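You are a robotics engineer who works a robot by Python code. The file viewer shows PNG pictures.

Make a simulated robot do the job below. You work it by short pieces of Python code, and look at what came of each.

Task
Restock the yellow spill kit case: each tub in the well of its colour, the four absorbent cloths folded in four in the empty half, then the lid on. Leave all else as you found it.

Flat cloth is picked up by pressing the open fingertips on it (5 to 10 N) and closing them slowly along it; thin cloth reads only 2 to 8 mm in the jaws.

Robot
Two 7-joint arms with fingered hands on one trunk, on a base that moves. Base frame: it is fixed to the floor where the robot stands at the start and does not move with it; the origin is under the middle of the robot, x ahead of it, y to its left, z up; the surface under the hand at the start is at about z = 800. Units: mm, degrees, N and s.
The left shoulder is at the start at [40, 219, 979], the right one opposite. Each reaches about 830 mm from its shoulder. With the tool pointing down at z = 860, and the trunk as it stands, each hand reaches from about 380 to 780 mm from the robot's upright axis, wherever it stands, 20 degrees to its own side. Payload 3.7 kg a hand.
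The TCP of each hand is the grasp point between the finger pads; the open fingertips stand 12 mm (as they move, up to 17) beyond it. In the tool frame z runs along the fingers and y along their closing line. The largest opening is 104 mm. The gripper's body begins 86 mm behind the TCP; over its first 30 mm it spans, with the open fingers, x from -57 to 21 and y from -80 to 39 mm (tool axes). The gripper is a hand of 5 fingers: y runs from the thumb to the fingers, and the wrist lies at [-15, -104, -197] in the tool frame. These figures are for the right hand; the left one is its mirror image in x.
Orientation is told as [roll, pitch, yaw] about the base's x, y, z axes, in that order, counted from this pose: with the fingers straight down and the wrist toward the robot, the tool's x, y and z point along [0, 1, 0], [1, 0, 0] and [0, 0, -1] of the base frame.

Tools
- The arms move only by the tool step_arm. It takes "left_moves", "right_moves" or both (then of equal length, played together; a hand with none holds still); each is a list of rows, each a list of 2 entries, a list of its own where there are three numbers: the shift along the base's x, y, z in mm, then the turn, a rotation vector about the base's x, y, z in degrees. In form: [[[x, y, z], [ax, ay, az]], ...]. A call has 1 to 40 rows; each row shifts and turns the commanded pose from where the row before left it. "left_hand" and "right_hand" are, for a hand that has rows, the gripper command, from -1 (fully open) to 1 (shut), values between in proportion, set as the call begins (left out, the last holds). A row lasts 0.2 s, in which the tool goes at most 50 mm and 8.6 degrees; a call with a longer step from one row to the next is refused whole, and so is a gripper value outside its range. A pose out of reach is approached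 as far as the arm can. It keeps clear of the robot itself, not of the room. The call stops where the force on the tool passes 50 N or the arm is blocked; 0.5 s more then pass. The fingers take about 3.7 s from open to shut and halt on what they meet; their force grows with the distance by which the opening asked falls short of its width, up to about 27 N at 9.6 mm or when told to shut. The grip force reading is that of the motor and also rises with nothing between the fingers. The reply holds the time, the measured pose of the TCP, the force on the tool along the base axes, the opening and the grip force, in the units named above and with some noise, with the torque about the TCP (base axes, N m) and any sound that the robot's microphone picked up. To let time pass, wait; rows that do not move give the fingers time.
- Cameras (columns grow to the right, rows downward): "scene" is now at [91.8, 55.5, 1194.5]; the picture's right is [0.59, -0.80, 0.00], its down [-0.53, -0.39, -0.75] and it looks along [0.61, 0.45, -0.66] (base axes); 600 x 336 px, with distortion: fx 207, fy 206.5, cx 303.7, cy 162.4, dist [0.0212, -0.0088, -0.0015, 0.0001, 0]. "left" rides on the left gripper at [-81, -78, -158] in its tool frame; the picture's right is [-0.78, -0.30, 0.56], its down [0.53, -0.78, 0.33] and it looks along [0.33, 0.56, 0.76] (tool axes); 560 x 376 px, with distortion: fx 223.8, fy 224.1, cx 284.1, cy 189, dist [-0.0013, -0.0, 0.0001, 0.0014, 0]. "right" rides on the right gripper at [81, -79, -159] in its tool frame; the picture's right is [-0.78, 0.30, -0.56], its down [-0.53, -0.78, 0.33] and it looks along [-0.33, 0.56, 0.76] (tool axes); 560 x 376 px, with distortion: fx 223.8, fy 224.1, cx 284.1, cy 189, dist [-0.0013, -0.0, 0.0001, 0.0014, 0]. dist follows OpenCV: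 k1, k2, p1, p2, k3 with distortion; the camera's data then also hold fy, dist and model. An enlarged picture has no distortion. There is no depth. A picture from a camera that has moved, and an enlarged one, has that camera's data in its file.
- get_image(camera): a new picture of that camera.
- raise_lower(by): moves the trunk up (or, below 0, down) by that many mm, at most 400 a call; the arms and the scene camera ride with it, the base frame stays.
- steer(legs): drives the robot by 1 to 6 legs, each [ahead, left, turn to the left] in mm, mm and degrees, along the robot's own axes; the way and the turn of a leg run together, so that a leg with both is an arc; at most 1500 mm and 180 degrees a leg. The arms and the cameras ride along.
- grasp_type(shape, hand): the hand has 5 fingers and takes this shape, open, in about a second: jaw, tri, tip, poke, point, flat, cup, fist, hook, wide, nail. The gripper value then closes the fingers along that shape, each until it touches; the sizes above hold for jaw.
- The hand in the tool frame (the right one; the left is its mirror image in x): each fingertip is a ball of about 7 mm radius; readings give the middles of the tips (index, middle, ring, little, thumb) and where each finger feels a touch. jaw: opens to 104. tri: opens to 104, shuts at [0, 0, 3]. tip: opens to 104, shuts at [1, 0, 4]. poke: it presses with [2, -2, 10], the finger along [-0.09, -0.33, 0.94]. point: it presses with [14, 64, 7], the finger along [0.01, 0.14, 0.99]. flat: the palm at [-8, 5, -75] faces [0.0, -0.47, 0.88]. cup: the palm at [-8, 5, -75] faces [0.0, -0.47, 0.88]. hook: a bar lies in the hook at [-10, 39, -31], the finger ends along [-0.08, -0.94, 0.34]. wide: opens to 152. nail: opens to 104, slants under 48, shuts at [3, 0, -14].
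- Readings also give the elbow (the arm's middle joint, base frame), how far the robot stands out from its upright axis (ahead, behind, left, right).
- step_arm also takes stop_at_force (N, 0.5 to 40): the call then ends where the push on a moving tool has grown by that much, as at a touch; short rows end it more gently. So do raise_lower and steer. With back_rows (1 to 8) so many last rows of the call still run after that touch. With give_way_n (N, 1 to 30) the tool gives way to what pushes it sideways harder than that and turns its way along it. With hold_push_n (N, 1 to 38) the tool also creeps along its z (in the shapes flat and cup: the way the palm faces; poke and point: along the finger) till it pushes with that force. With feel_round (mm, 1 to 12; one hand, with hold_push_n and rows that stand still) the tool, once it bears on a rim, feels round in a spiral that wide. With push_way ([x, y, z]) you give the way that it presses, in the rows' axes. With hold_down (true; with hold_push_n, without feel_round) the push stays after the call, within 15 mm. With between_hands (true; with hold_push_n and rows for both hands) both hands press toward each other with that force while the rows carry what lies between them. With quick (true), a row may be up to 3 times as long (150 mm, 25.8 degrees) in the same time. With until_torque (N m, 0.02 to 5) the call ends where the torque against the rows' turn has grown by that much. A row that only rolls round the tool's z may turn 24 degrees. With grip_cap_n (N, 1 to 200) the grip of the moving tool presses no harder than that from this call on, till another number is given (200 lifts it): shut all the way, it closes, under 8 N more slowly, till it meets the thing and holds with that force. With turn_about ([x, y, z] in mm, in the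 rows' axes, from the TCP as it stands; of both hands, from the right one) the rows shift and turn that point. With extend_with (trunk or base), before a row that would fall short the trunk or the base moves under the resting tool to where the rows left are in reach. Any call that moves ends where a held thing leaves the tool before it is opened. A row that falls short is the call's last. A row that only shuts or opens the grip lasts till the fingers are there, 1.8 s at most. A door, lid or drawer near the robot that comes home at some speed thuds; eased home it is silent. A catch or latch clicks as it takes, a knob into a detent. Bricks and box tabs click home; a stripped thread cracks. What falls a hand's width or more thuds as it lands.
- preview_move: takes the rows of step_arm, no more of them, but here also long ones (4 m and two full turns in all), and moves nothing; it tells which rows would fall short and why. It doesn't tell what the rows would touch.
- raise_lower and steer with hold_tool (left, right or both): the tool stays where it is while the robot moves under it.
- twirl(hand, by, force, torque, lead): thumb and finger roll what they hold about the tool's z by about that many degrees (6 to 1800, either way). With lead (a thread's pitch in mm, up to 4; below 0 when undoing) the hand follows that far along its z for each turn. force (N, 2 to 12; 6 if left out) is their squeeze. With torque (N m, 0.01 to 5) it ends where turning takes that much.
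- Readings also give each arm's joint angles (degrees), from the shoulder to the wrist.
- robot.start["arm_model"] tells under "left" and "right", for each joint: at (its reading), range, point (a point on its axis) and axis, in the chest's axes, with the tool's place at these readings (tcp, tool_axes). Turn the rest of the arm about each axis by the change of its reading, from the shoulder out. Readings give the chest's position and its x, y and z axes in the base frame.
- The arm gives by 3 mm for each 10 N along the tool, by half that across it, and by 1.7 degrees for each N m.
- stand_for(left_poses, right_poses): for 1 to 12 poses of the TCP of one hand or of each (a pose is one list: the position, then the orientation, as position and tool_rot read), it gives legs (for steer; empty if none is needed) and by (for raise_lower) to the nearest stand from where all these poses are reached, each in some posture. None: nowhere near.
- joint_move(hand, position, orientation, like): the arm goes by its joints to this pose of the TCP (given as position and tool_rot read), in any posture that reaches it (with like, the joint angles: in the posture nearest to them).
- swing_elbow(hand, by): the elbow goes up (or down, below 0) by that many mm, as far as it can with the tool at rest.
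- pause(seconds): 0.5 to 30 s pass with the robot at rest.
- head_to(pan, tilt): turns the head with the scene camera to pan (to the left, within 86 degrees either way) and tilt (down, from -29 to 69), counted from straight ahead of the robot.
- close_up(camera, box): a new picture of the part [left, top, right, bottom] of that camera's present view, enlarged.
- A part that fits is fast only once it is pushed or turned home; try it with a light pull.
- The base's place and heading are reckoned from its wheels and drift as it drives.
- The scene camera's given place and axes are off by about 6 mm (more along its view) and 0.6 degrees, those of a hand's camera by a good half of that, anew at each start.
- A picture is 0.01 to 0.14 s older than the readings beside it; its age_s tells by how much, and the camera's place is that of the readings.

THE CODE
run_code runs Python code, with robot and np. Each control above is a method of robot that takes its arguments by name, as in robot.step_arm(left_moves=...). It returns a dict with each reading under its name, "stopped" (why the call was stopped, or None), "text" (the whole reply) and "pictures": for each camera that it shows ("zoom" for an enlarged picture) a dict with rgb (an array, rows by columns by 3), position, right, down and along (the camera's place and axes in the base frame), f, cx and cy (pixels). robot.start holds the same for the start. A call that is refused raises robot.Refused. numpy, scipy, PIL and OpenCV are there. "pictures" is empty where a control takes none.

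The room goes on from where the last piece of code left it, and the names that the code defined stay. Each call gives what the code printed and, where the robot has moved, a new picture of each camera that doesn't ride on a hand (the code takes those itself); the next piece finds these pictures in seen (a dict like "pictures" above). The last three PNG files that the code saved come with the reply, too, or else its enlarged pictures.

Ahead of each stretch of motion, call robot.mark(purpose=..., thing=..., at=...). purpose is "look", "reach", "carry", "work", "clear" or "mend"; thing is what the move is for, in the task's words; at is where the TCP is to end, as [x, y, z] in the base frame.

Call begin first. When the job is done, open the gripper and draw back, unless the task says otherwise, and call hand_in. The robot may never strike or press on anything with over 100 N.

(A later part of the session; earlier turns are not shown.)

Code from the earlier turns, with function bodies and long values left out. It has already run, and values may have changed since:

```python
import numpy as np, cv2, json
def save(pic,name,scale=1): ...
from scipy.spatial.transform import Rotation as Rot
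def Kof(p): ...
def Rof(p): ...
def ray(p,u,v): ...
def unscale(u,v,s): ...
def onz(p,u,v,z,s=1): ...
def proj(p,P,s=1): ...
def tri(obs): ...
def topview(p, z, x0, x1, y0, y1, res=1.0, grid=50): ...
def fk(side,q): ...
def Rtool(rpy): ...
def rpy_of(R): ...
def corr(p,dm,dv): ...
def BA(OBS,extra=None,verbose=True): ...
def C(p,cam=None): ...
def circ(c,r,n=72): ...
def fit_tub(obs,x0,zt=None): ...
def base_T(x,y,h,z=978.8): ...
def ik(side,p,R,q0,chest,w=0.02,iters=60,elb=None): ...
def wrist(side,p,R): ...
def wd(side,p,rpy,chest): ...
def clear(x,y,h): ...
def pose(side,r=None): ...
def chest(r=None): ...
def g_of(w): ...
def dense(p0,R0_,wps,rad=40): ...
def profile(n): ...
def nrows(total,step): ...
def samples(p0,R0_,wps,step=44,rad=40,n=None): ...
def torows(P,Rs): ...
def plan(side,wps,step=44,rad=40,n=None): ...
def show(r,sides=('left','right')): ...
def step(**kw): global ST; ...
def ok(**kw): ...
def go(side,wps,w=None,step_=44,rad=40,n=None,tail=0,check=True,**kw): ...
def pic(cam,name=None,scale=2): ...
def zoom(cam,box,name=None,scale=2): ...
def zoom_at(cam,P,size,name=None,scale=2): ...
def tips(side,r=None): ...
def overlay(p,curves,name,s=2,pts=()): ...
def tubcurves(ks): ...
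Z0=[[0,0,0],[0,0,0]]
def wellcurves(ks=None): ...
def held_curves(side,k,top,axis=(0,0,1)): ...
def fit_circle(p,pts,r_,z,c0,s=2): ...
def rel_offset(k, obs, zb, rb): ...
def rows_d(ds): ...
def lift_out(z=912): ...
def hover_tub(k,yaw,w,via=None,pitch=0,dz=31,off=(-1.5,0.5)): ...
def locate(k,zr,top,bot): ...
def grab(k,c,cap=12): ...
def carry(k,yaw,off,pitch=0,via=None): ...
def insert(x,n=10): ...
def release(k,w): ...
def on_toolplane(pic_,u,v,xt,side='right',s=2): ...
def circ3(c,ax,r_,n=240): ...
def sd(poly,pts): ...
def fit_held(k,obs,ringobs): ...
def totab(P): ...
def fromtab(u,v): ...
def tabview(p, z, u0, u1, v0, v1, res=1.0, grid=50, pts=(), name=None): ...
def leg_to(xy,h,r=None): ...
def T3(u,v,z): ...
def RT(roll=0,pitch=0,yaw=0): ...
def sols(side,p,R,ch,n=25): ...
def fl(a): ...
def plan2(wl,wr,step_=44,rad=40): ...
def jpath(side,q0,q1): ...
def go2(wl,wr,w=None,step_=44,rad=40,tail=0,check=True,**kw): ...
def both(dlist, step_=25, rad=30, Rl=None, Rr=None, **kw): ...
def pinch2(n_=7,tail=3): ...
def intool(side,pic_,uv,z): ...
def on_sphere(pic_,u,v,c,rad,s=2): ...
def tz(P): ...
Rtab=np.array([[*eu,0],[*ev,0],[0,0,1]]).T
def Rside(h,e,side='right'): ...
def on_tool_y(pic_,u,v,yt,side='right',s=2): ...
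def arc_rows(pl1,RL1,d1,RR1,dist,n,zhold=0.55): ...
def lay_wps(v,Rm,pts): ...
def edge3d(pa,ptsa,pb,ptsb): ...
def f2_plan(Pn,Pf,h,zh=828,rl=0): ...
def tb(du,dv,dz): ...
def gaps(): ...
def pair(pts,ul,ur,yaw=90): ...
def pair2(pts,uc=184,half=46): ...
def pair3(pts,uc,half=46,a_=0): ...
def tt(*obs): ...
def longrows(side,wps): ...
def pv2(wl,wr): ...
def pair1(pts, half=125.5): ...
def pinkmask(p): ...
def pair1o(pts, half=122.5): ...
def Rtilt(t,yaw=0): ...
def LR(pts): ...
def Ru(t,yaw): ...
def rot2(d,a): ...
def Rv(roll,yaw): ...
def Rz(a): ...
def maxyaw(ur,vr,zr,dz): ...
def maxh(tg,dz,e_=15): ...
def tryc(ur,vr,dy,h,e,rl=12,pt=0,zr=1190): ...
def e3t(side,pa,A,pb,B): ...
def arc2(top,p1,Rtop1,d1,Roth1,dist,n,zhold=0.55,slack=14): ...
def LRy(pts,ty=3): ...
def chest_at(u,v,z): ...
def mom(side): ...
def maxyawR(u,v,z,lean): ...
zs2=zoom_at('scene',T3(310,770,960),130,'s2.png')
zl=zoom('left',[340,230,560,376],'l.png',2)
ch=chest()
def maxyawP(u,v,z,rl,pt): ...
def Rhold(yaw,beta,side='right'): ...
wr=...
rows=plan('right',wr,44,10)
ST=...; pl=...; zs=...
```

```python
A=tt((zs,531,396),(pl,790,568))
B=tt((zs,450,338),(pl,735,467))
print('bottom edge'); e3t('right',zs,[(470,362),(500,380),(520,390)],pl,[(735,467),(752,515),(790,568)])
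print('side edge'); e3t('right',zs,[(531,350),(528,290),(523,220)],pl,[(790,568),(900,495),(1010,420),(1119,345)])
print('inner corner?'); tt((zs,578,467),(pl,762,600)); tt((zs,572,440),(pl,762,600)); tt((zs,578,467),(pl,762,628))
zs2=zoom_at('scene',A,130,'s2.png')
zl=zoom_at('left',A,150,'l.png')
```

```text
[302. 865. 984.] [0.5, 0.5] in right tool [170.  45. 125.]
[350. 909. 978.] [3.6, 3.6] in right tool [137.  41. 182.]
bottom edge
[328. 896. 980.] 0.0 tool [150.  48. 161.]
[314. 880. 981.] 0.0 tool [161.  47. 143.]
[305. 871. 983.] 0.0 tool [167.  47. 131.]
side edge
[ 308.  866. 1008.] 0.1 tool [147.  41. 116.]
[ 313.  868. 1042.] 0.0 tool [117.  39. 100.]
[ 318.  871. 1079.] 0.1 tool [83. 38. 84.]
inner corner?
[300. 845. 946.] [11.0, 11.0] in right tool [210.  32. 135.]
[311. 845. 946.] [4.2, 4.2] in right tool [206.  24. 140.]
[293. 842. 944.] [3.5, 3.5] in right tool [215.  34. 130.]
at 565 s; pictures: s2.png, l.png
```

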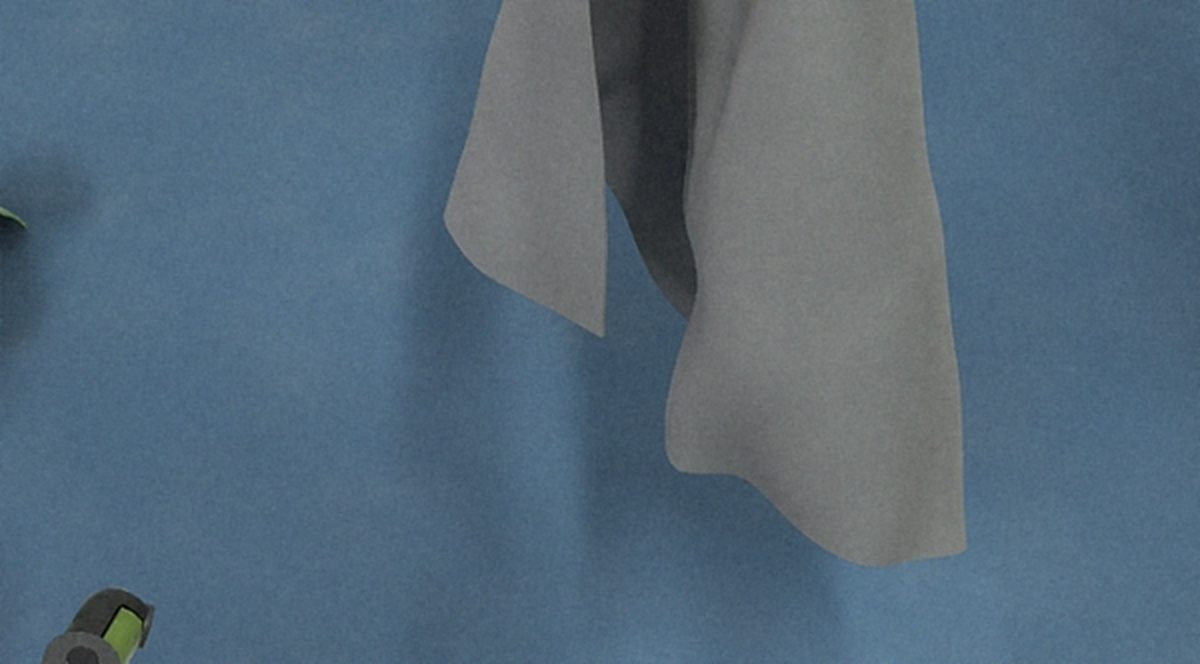

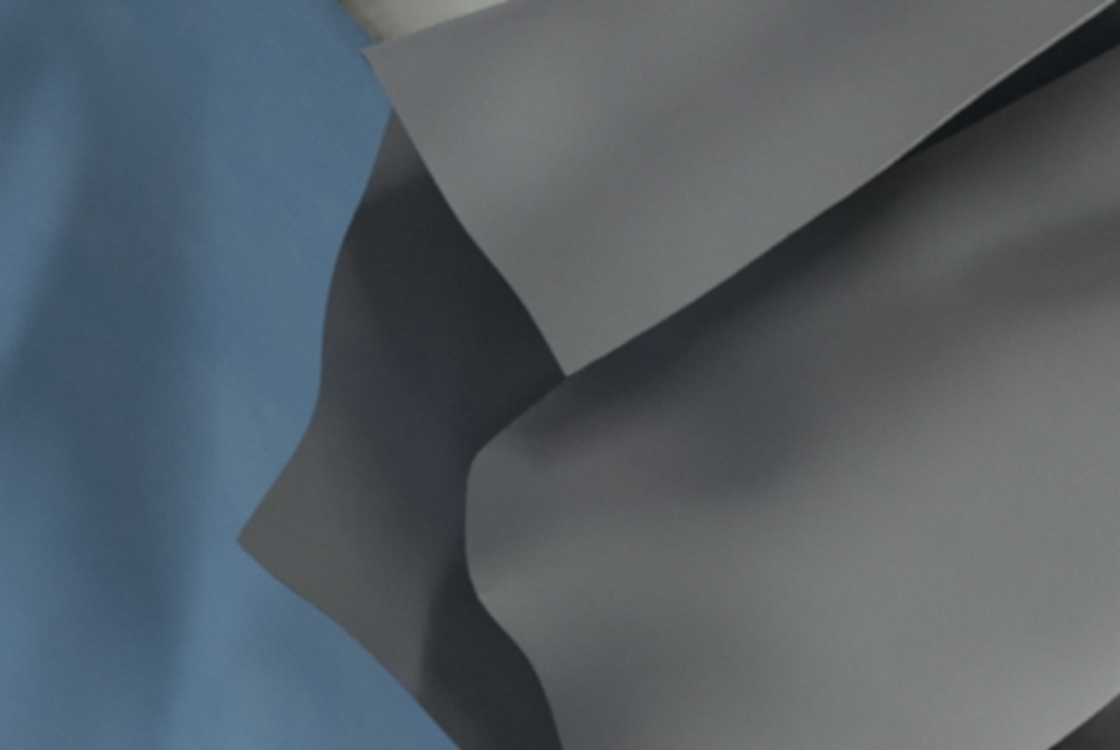

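```python
pr0,Rr0=pose('right'); dy=-24; newp=T3(322,858,1195)
tgt0=T3(320.3,883,1002.4)
tg=newp+Rz(dy)@(tgt0-pr0); print(tz(tg).round())
Rs=Rside(-11,11,'left'); P=tg-Rs[:,2]*3.5
robot.mark(purpose='reach',thing='second corner of the grey cloth',at=P.round().tolist())
wl=[(P-Rs[:,2]*70,Rs)]; wr=[(newp,Rz(dy)@Rr0)]
pv2(wl+[(P,Rs)],wr*2)
a=plan2(wl,wr,22,40); print(len(a['left_moves']))
if ok(**a):
    step(**a); ST=robot.pause(seconds=0.8); gaps()
    zs=zoom_at('scene',tg,170,'s.png'); zl=zoom_at('left',tg,200,'l.png')
```

```text
[ 335.  911. 1003.]
every row is in reach
left fingertips at the last pose, as now bent (base frame): [[740.0, 812.0, 1011.0], [736.0, 814.0, 994.0], [668.0, 806.0, 989.0], [660.0, 808.0, 979.0], [718.0, 766.0, 1003.0]]
right fingertips at the last pose, as now bent (base frame): [[704.0, 738.0, 1188.0], [712.0, 745.0, 1199.0], [666.0, 728.0, 1253.0], [670.0, 727.0, 1265.0], [710.0, 731.0, 1195.0]]
9
t 567.5 stopped: None
  left [661.5, 816.3, 1016.5] [-78.7, -0.1, 68.3] F [-4.2, -2.1, 0.0] w 37.0 gf 0.1 elb [370.9, 1057.9, 933.0] q [20.0, 4.0, -59.0, 109.6, -62.0, -96.5, 148.5]
  right [705.1, 738.1, 1194.9] [-55.0, 0.0, 99.8] F [0.1, 0.6, 0.3] w 0.0 gf 16.7 elb [373.0, 401.0, 1260.0] q [96.9, 42.9, -81.5, 103.4, 100.1, -38.8, -69.6]
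   ["left joints allow a turn about the tool's z of: [300.0, -40.0]", "right joints allow a turn about the tool's z of: [20.0, -220.0]"]
{'left': (np.float64(51.0), 0.1, [[-8.2, 25.6, 4.2], [9.6, 25.0, 3.3], [-0.8, -25.7, 2.5]]), 'right': (np.float64(11.0), 16.1, [[6.7, -0.2, 3.3], [-7.6, 3.8, 3.9], [-2.0, -9.2, 2.7]])}
at 569 s; pictures: scene, s.png, l.png
```

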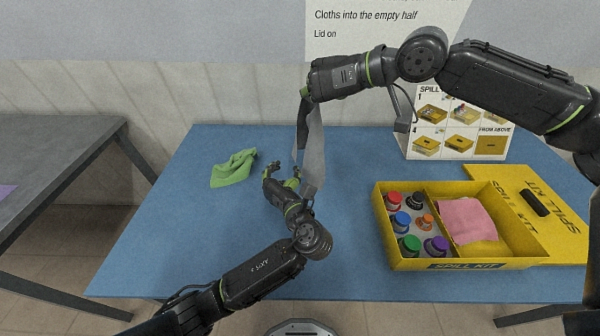

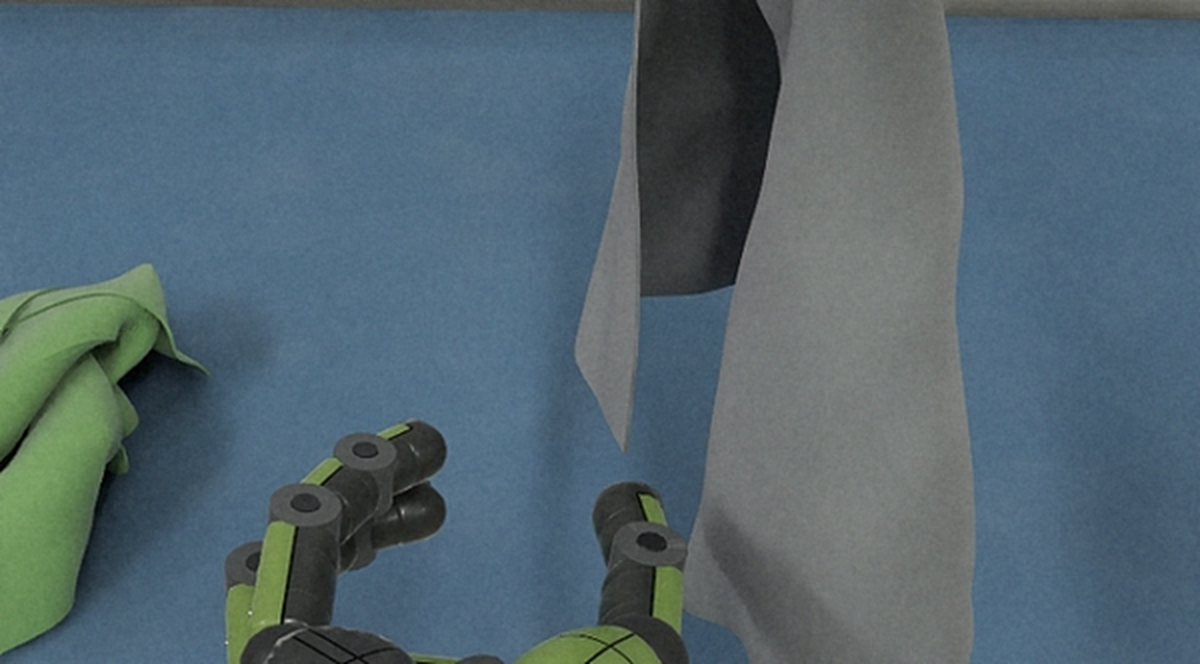

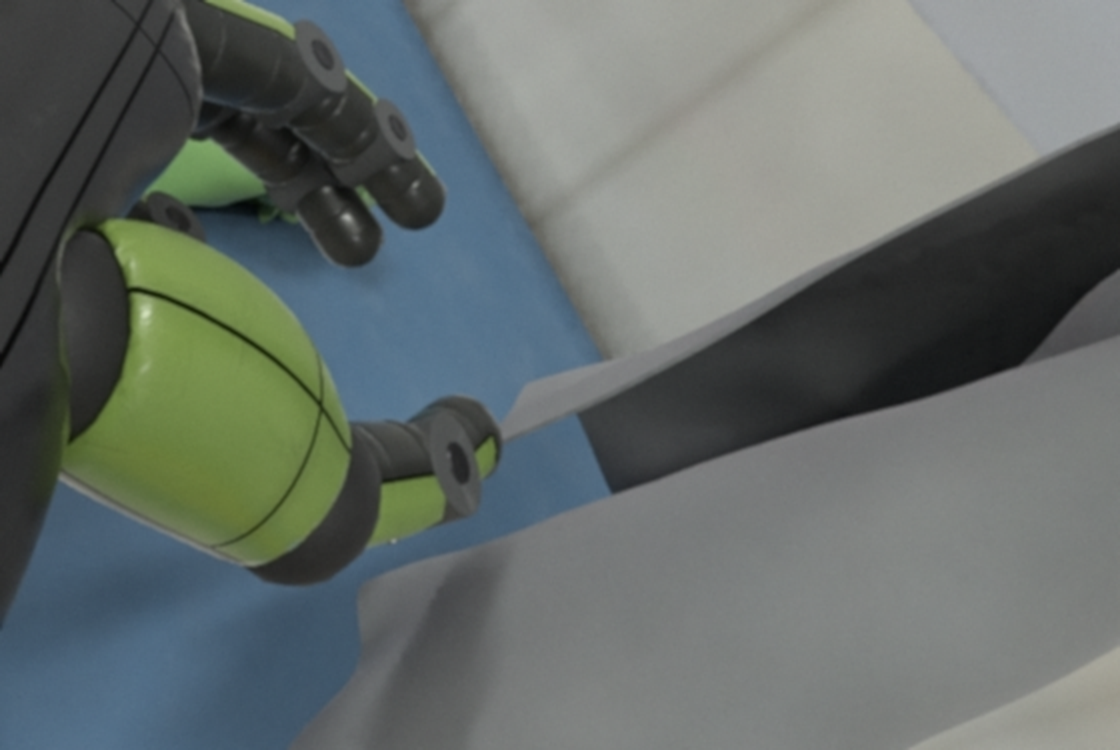

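```python
e3t('left',zs,[(625,452),(634,400),(640,300),(638,200)],zl,[(460,458),(500,441),(580,410),(700,355),(830,272),(1000,185)])
print('bottom'); e3t('left',zs,[(610,422),(595,392),(577,360)],zl,[(485,448),(502,422),(527,382)])
print('other flap'); e3t('left',zs,[(686,600),(700,520),(720,380),(740,270)],zl,[(358,590),(450,552),(610,492),(800,432),(1020,368)])
print(tz(pose('left')[0]))
```

```text
[318. 905. 976.] 0.0 tool [ 29. -10.  63.]
[318. 902. 996.] 0.0 tool [  9. -13.  60.]
[ 338.  901. 1011.] 0.0 tool [-10. -10.  76.]
[ 368.  902. 1019.] 0.0 tool [-23.  -4. 103.]
bottom
[ 284.  906. 1023.] 0.7 tool [-11. -16.  21.]
[ 311.  911. 1006.] 0.9 tool [ 1. -6. 49.]
[339. 916. 989.] 1.3 tool [12.  4. 79.]
other flap
[282. 888. 961.] 0.6 tool [ 50. -34.  35.]
[286. 885. 985.] 0.0 tool [ 25. -36.  34.]
[ 301.  880. 1020.] 0.0 tool [-12. -38.  43.]
[ 315.  876. 1043.] 0.0 tool [-38. -39.  53.]
[ 264.6  925.8 1016.5]
at 569 s; pictures: none, as the robot has not moved
```

```python
pr1,Rr1=pose('right')
mv=lambda X: pr1+Rr1@Rr0.T@(X-pr0)
for nm,X in (('A',A),('B',B),('tg',tgt0)):
    Y=mv(X); p,R=pose('left')
    print(nm,tz(Y).round(),'tool',(R.T@(Y-p)).round(),'scene px',(proj(C(zs),Y)[0]*2).round(),'left px',(proj(C(zl),Y)[0]*2).round())
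# corner on the scene ray at the known distance from the pinch
L=np.linalg.norm(A-pr0); Xs,D_=on_sphere(zs,625,452,pr1,L); print(L,[tz(x).round() for x in Xs])
for z in (978,984,990):
    X=onz(C(zs),625,452,z,2); print(z,tz(X).round(),(proj(C(zl),X)[0]*2).round(),(R.T@(X-p)).round())
tt((zs,575,357),(zl,527,382))
f=np.array(ST['left_fingertips'])
for k in (0,1,4): X=p+R@f[k]; print(k,(proj(C(zs),X)[0]*2).round(),(proj(C(zl),X)[0]*2).round())
```

```text
A [311. 901. 984.] tool [ 22. -16.  56.] scene px [638. 450.] left px [475. 463.]
B [374. 921. 978.] tool [ 16.  15. 114.] scene px [573. 299.] left px [549. 370.]
tg [ 336.  909. 1002.] tool [-0. -3. 74.] scene px [607. 331.] left px [564. 382.]
216.0135445325349 [array([ 110.,  894., 1194.]), array([310., 904., 984.])]
978 [316. 905. 978.] [464. 455.] [ 27. -11.  61.]
984 [310. 904. 984.] [468. 449.] [ 22. -12.  54.]
990 [305. 904. 990.] [472. 443.] [ 17. -14.  48.]
[342. 917. 988.] [1.4, 1.4] in right tool [147.  49. 151.]
0 [422. 442.] [404. 197.]
1 [425. 506.] [339. 240.]
4 [634. 504.] [453. 439.]
at 569 s; pictures: none, as the robot has not moved
```

```python
p,R=pose('left')
go('left',[(p+R@np.array([0,-3,40]),R),(p+R@np.array([0,-1,72]),R)],step_=16,rad=15,tail=2)
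tg=pose('left')[0]
zs=zoom_at('scene',tg,130,'s.png'); zl=zoom_at('left',tg,150,'l.png')
```

```text
t 570.3 stopped: None
  left [726.2, 789.2, 1002.6] [-78.8, -0.2, 68.3] F [-4.6, -2.2, -0.1] w 37.0 gf 0.1 elb [403.9, 1032.1, 951.1] q [27.3, 0.5, -55.7, 94.2, -56.9, -89.9, 154.4]
   ["left joints allow a turn about the tool's z of: [360.0, -30.0]"]
at 571 s; pictures: scene, s.png, l.png
```

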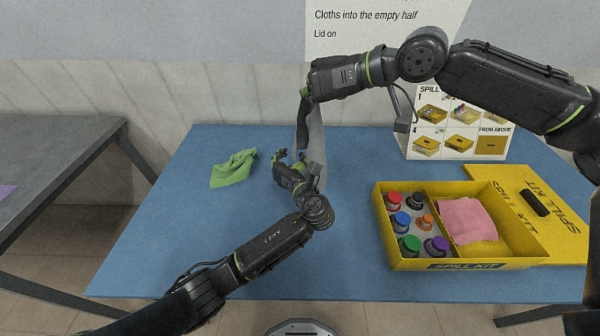

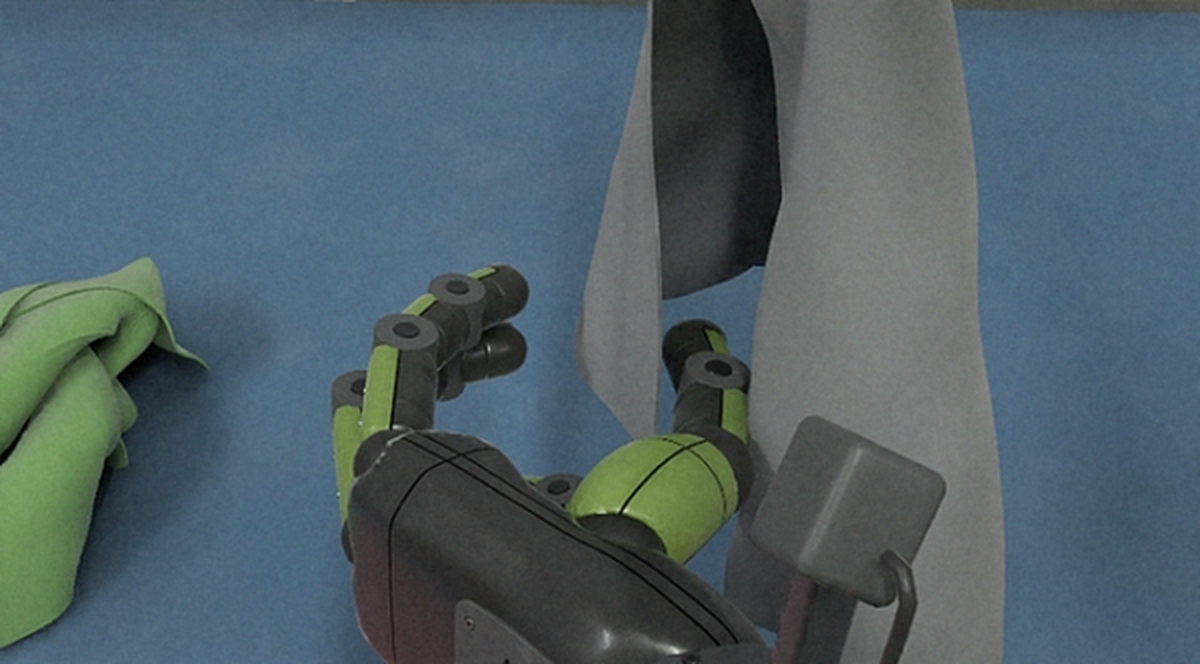

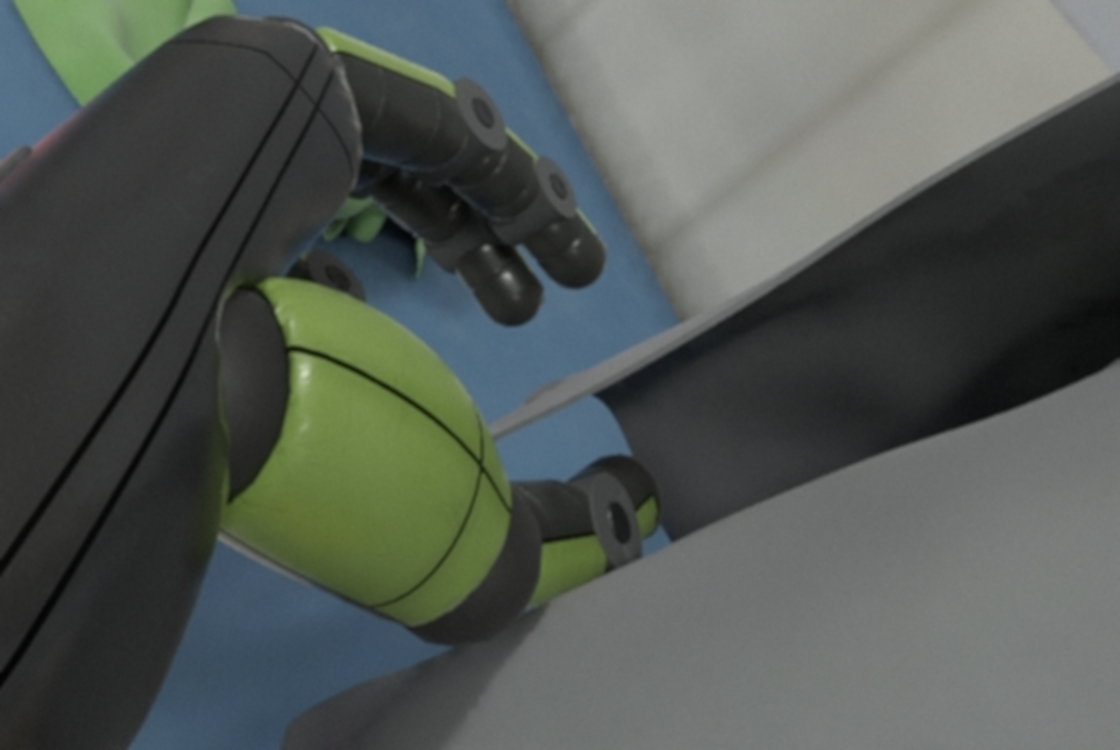

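```python
step(left_moves=[Z0]*2,left_hand=1,grip_cap_n=14); gaps()
zs=zoom_at('scene',tg,130,'s.png'); zl=zoom_at('left',tg,120,'l.png')
```

```text
t 574.0 stopped: None
  left [726.1, 789.4, 1002.5] [-78.7, -0.2, 68.3] F [-4.6, -2.2, -0.1] w 0.0 gf 13.4 elb [403.9, 1032.1, 951.1] q [27.3, 0.5, -55.7, 94.3, -56.9, -90.0, 154.3]
   ["left joints allow a turn about the tool's z of: [360.0, -30.0]"]
{'left': (np.float64(7.6), 13.4, [[-9.3, -0.5, 2.9], [12.5, -0.4, 4.7], [1.0, -8.0, 4.0]]), 'right': (np.float64(11.0), 16.2, [[6.7, -0.2, 3.3], [-7.6, 3.8, 3.9], [-2.0, -9.2, 2.7]])}
at 575 s; pictures: scene, s.png, l.png
```

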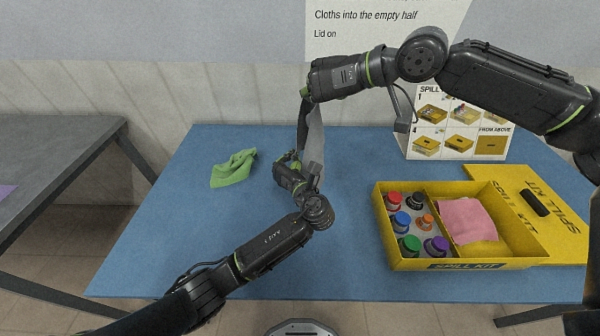

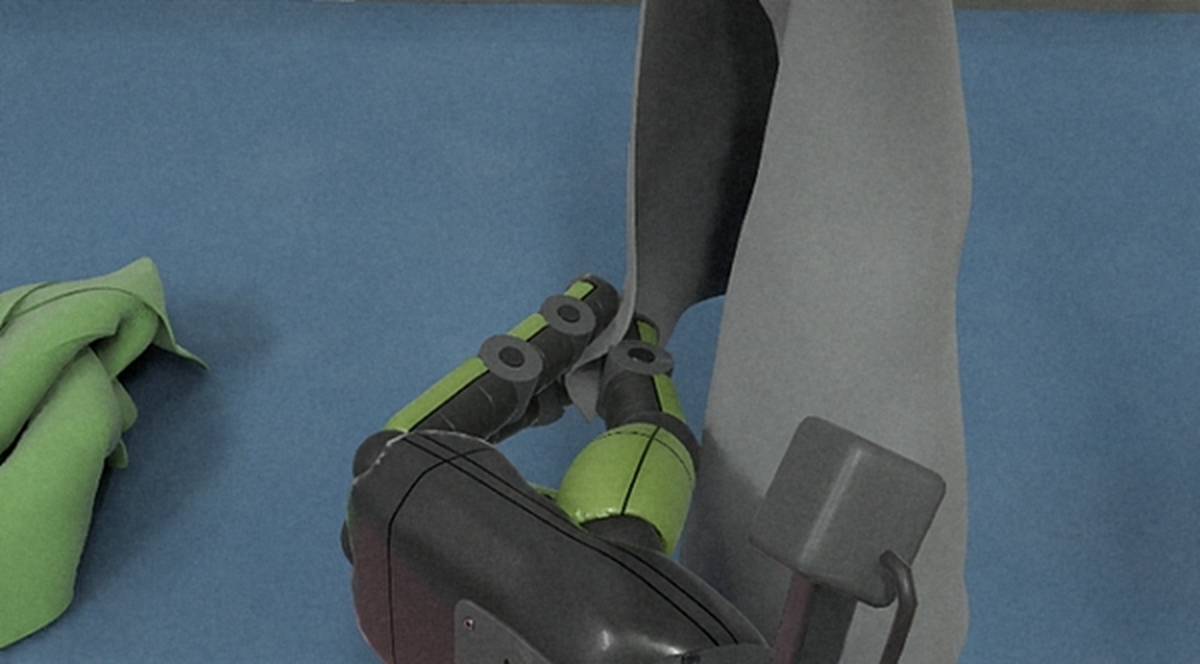

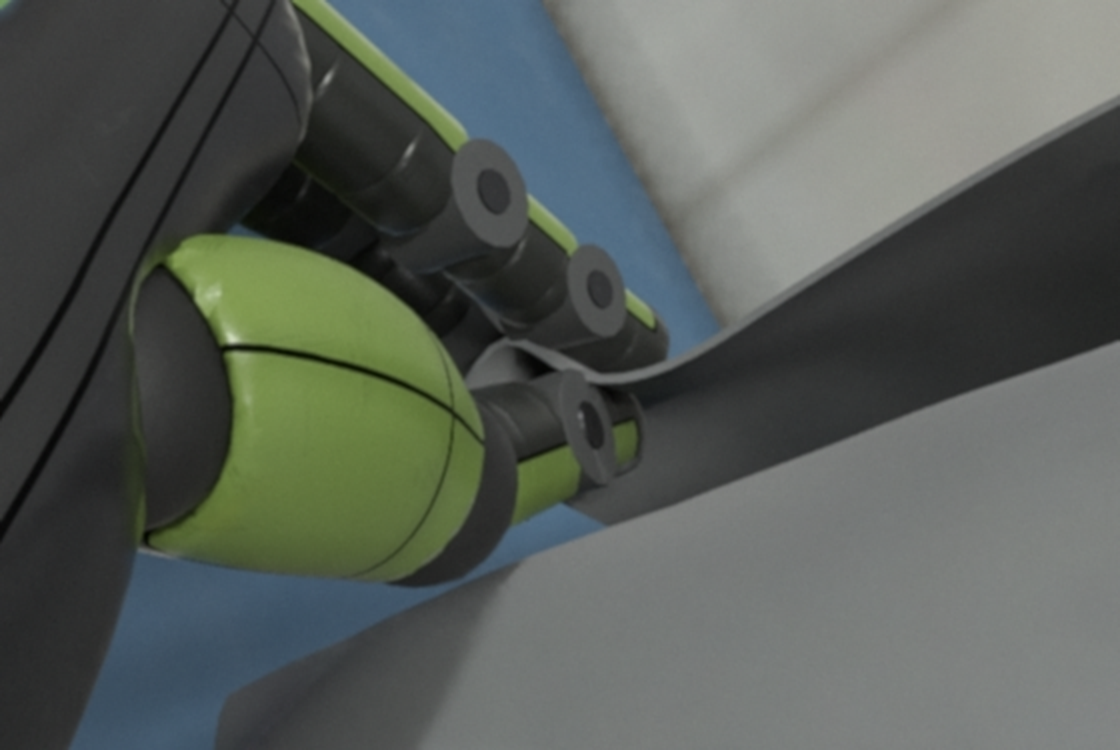

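```python
robot.mark(purpose='work',thing='grey absorbent cloth',at=T3(335,915,1200).round().tolist())
p1=T3(275,780,1060); pl1=T3(335,915,1200); d1=pl1-p1; dist=np.linalg.norm(d1); print(dist)
a=arc2('right',p1,RT(0,0,10),d1,RT(0,0,-35),dist,26,zhold=0.25,slack=6)
def trace(a,every=3):
    st={s:list(pose(s)) for s in ('left','right')}
    n=len(a['left_moves'])
    for i in range(n):
        for s in st:
            d,rv=a[s+'_moves'][i]; st[s][0]=st[s][0]+np.array(d); st[s][1]=Rot.from_rotvec(np.radians(rv)).as_matrix()@st[s][1]
        if i%every==0 or i==n-1:
            K=lambda s:[st[s][0]+st[s][1]@(np.array(k)*([1,1,1] if s=='right' else [-1,1,1])) for k in [(0,0,0),(81,-79,-159),(-15,-104,-197),(-15,-20,-100),(-15,30,-70)]]
            dm=min(np.linalg.norm(x-y) for x in K('left') for y in K('right'))
            print(i,'L',tz(st['left'][0]).round(),'R',tz(st['right'][0]).round(),'d',round(np.linalg.norm(st['left'][0]-st['right'][0])),'min',round(dm))
    print('max step',[ (round(max(np.linalg.norm(r[0]) for r in a[k]),1),round(max(np.linalg.norm(r[1]) for r in a[k]),1)) for k in a])
trace(a); print(ok(**a))
```

```text
203.5313243704763
0 L [ 335.  917. 1004.] R [ 321.  856. 1194.] d 200 min 157
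3 L [ 346.  947. 1018.] R [ 316.  847. 1188.] d 199 min 146
6 L [ 356.  973. 1043.] R [ 310.  837. 1181.] d 198 min 139
9 L [ 362.  990. 1070.] R [ 304.  828. 1168.] d 198 min 142
12 L [ 366.  998. 1095.] R [ 299.  819. 1147.] d 198 min 156
15 L [ 365.  995. 1118.] R [ 293.  809. 1121.] d 199 min 179
18 L [ 360.  980. 1142.] R [ 287.  800. 1096.] d 200 min 176
21 L [ 350.  955. 1168.] R [ 281.  790. 1074.] d 202 min 161
24 L [ 337.  921. 1195.] R [ 276.  781. 1061.] d 203 min 153
25 L [ 335.  915. 1200.] R [ 275.  780. 1060.] d 204 min 154
max step [(np.float64(9.5), np.float64(4.5)), (np.float64(16.1), np.float64(5.3))]
True
at 575 s; pictures: scene
```

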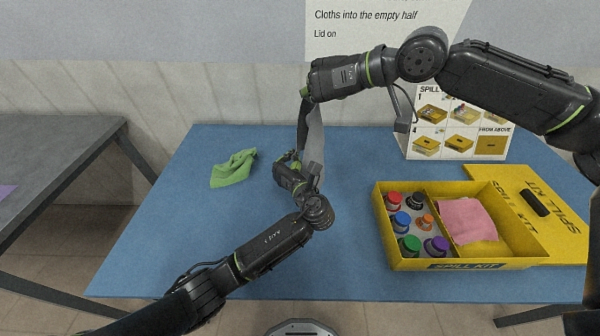

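```python
p1=T3(275,780,1075); d1=pl1-p1
a=arc2('right',p1,RT(0,0,10),d1,RT(0,0,-35),np.linalg.norm(d1),20,zhold=0.25,slack=6)
if ok(**a):
    step(**a); gaps()
    zs=zoom_at('scene',T3(305,850,1030),420,'s.png'); pl=pic('left','l.png')
```

```text
t 579.2 stopped: None
  left [729.1, 792.5, 1199.6] [-0.2, 0.1, -45.5] F [-0.9, -0.9, -2.2] w 0.0 gf 14.0 elb [568.0, 1116.0, 1254.0] q [93.1, 21.4, -61.4, 82.7, 73.3, -85.9, 23.3]
  right [644.1, 672.0, 1075.6] [-0.2, 0.0, -0.6] F [0.6, 2.2, 2.0] w 0.0 gf 16.2 elb [384.1, 410.0, 1252.1] q [95.3, 40.5, -87.3, 113.8, 62.5, -77.7, 65.8]
   ["left joints allow a turn about the tool's z of: [80.0, -120.0]", "right joints allow a turn about the tool's z of: [100.0, -190.0]"]
{'left': (np.float64(7.2), 14.0, [[-9.1, 0.7, 4.2], [12.5, -0.4, 4.7], [0.5, -7.0, 3.0]]), 'right': (np.float64(10.7), 16.2, [[7.0, 0.4, 3.8], [-7.7, 4.6, 4.9], [-0.1, -8.2, 2.6]])}
at 580 s; pictures: scene, s.png, l.png
```

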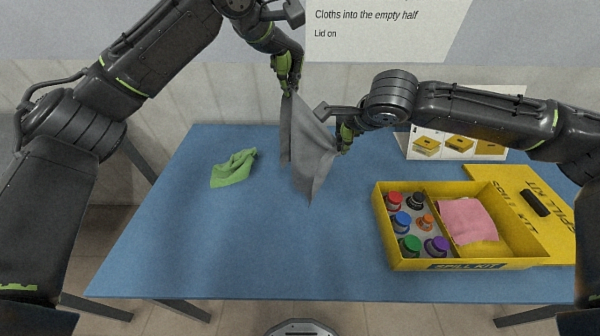

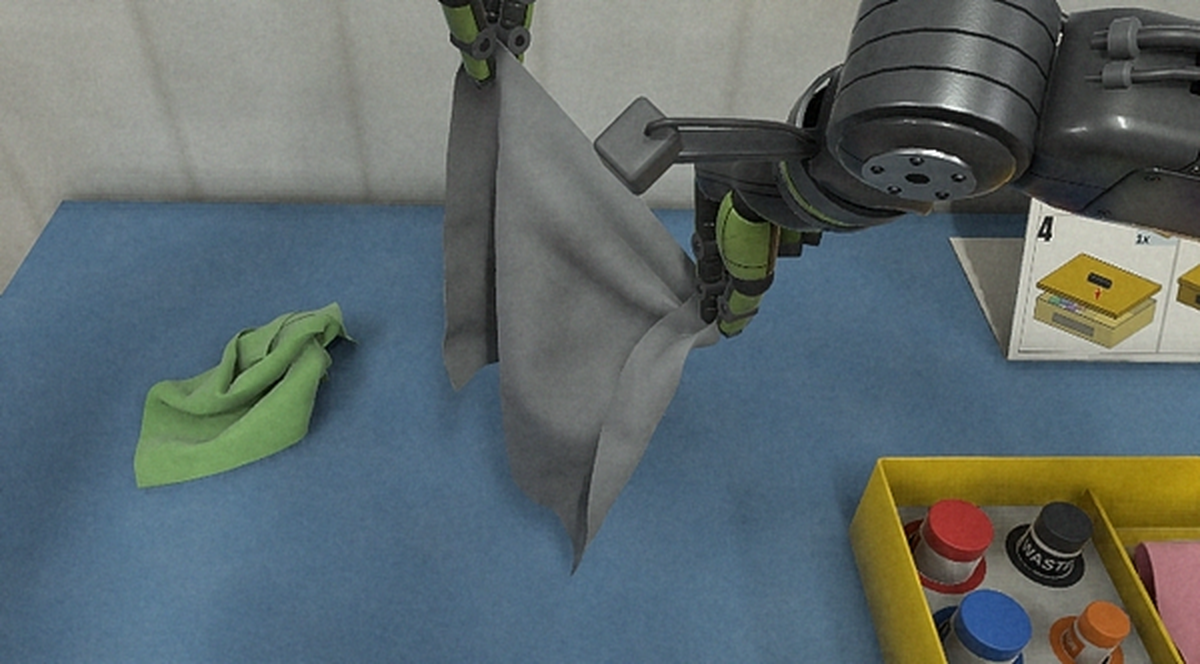

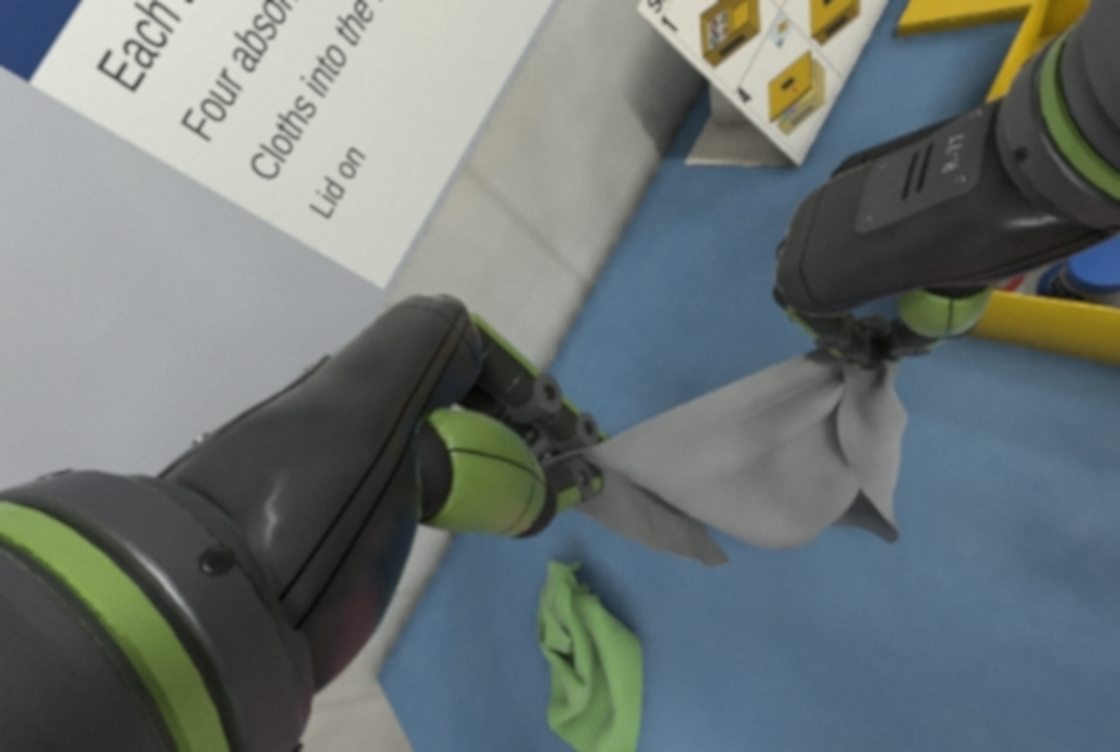

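```python
robot.mark(purpose='reach',thing='first corner of the grey cloth',at=T3(290,850,980).round().tolist())
wr=[(T3(262,750,1085),RT(0,0,5)),(T3(215,745,1000),Rside(45,15))]
rows=[Z0]*3+plan('right',wr,40,30); print(len(rows))
if ok(right_moves=rows):
    step(right_moves=rows,right_hand=g_of(36)); ST=robot.pause(seconds=0.8); gaps()
    zs=zoom_at('scene',T3(330,905,1010),330,'s.png'); pl=pic('left','l.png'); prr=pic('right','r.png')
```

```text
19
t 585.6 stopped: None
  right [578.8, 648.5, 999.0] [75.0, 0.4, -56.0] F [0.1, 0.5, 0.7] w 36.5 gf 0.1 elb [220.0, 371.2, 1074.1] q [31.0, 58.4, -75.2, 136.0, -35.5, -68.2, 170.9]
   ["right joints allow a turn about the tool's z of: [110.0, -190.0]"]
{'left': (np.float64(7.0), 14.0, [[-8.9, 0.5, 4.5], [12.5, -0.4, 4.7], [0.5, -7.0, 3.0]]), 'right': (np.float64(50.8), 0.0, [[8.1, 25.2, 3.6], [-9.4, 24.4, 4.1], [0.0, -26.0, 3.0]])}
at 587 s; pictures: scene, s.png, l.png, r.png
```

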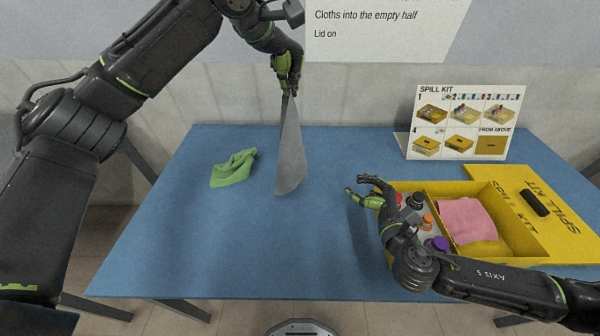

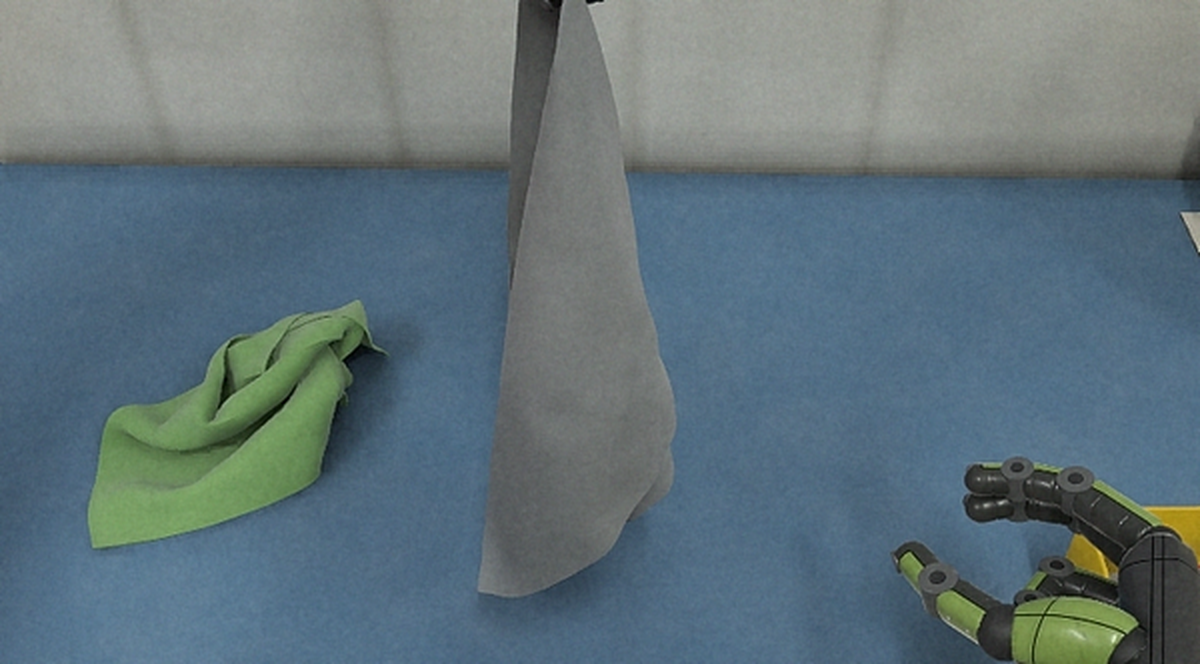

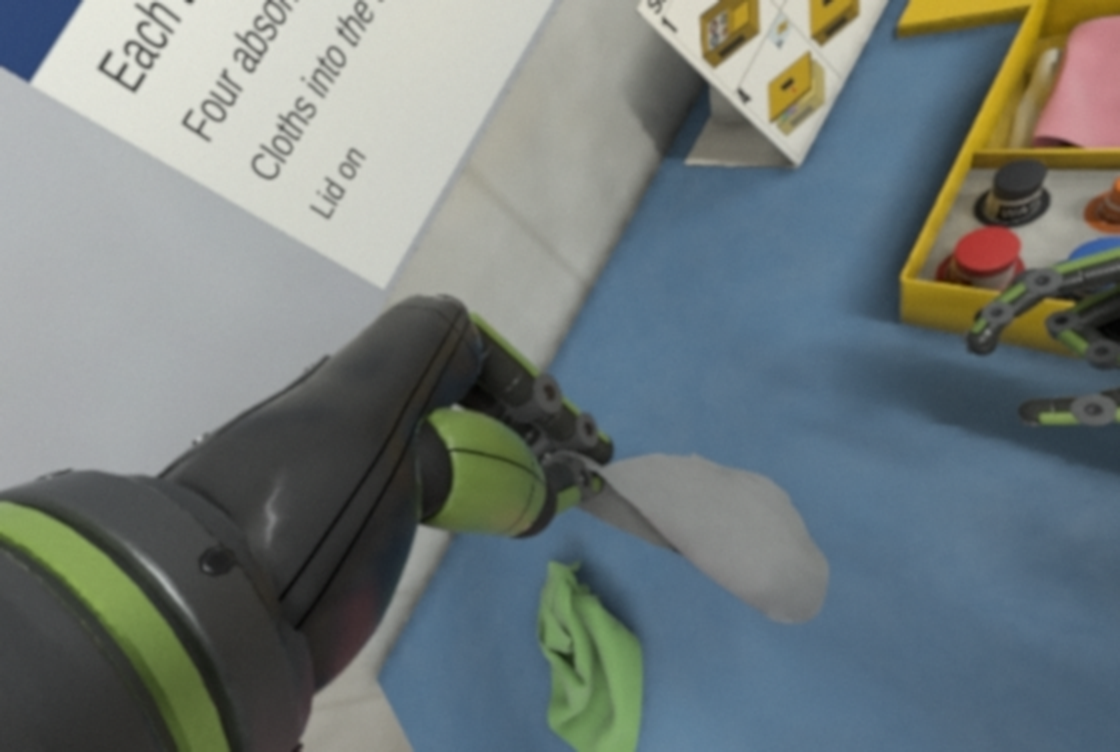

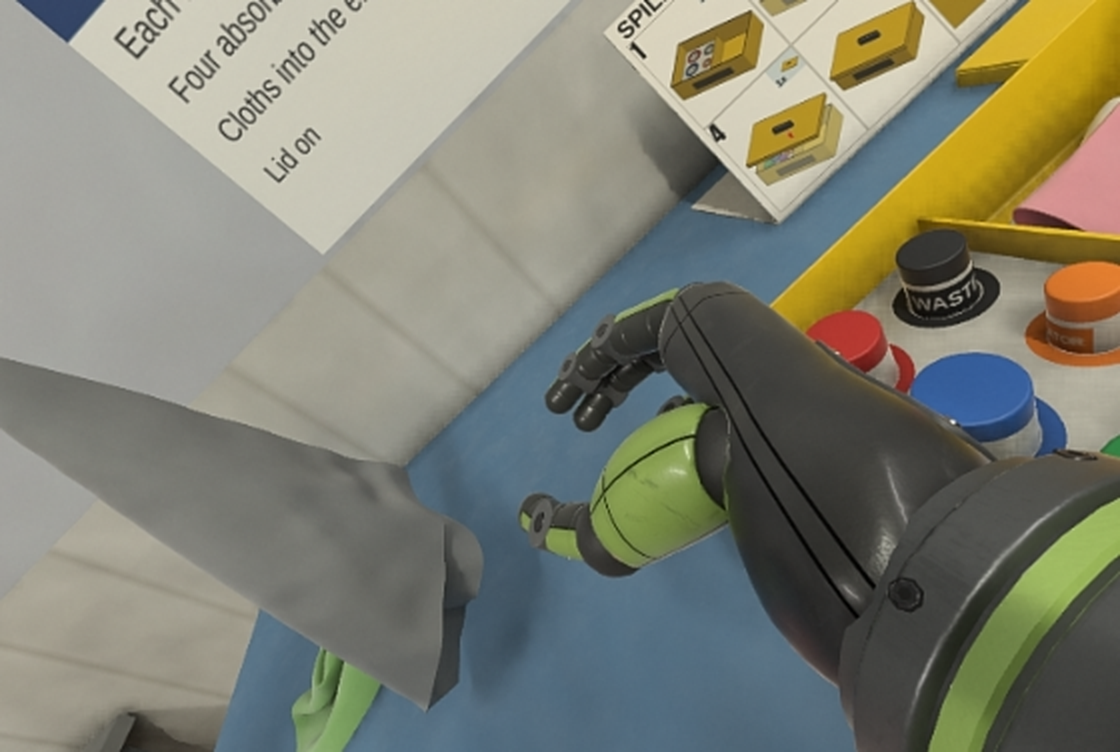

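```python
zr=zoom_at('right',T3(290,900,960),230,'r.png'); zs=zoom_at('scene',T3(290,900,960),150,'s.png')
```

```text
at 587 s; pictures: r.png, s.png
```

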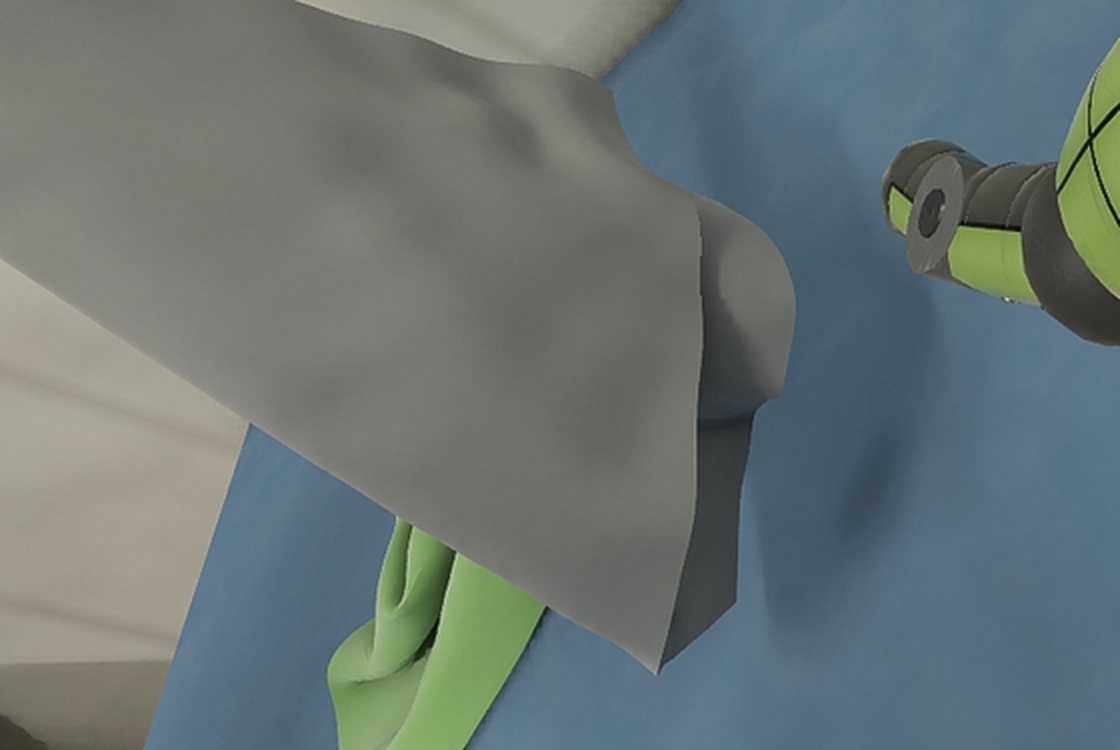

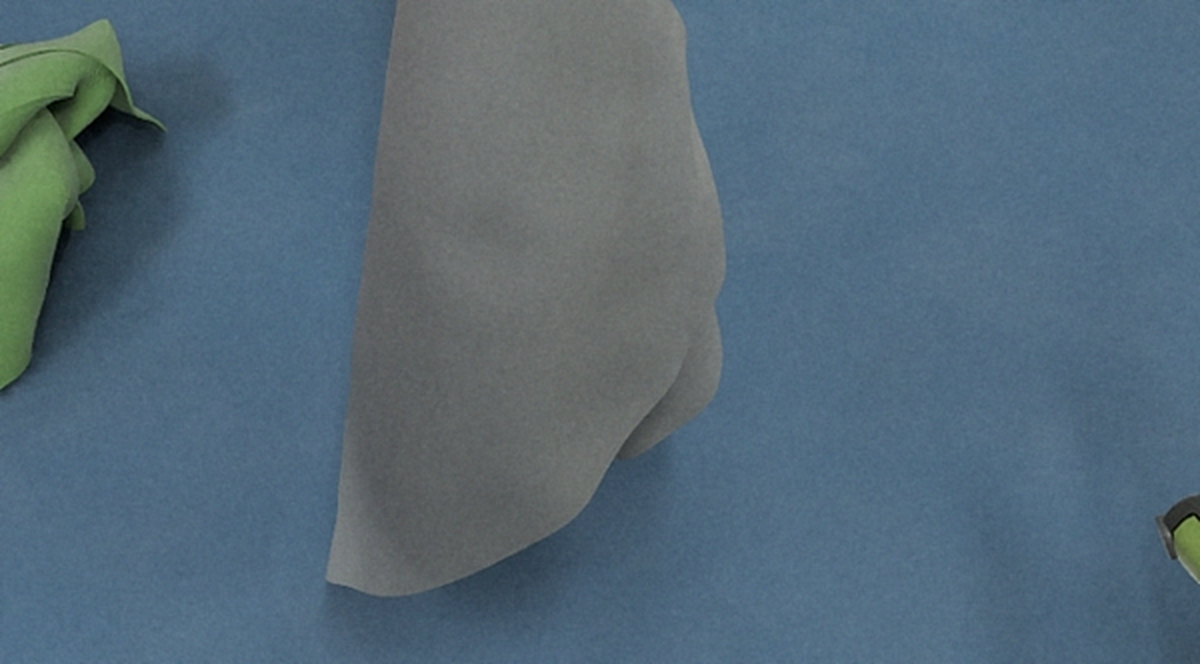

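```python
pL,RL=pose('left')
A=tt((zs,327,581),(zr,658,673)); print('dist',np.linalg.norm(A-pL))
e3t('left',zs,[(390,597),(470,573),(570,520),(620,450),(680,365)],zr,[(658,673),(690,540),(698,420),(703,300),(697,205),(640,165),(612,90)])
print('edge'); e3t('left',zs,[(340,480),(355,320),(385,80)],zr,[(658,673),(545,605),(400,517),(250,422),(0,257)])
print(tz(onz(C(zr),737,600,850,2)))
zl=zoom_at('left',A,260,'l.png'); print(proj(C(zl),A)[0]*2)
```

```text
[285. 979. 856.] [0.6, 0.6] in right tool [ -83. -116.  245.]
dist 353.96805917945545
[267. 958. 876.] 0.4 tool [ -2. -81. 324.]
[262. 935. 894.] 0.1 tool [-24. -72. 306.]
[268. 908. 910.] 0.0 tool [-43. -51. 290.]
[285. 895. 918.] 0.1 tool [-44. -30. 282.]
[305. 879. 929.] 0.1 tool [-46.  -4. 271.]
edge
[288. 972. 900.] 0.1 tool [ 21. -71. 300.]
[294. 963. 959.] 0.1 tool [ 17. -61. 241.]
[ 302.  950. 1036.] 0.1 tool [ 10. -47. 164.]
[289.4 949.4 850. ]
[560.6 374.9]
at 587 s; pictures: l.png
```

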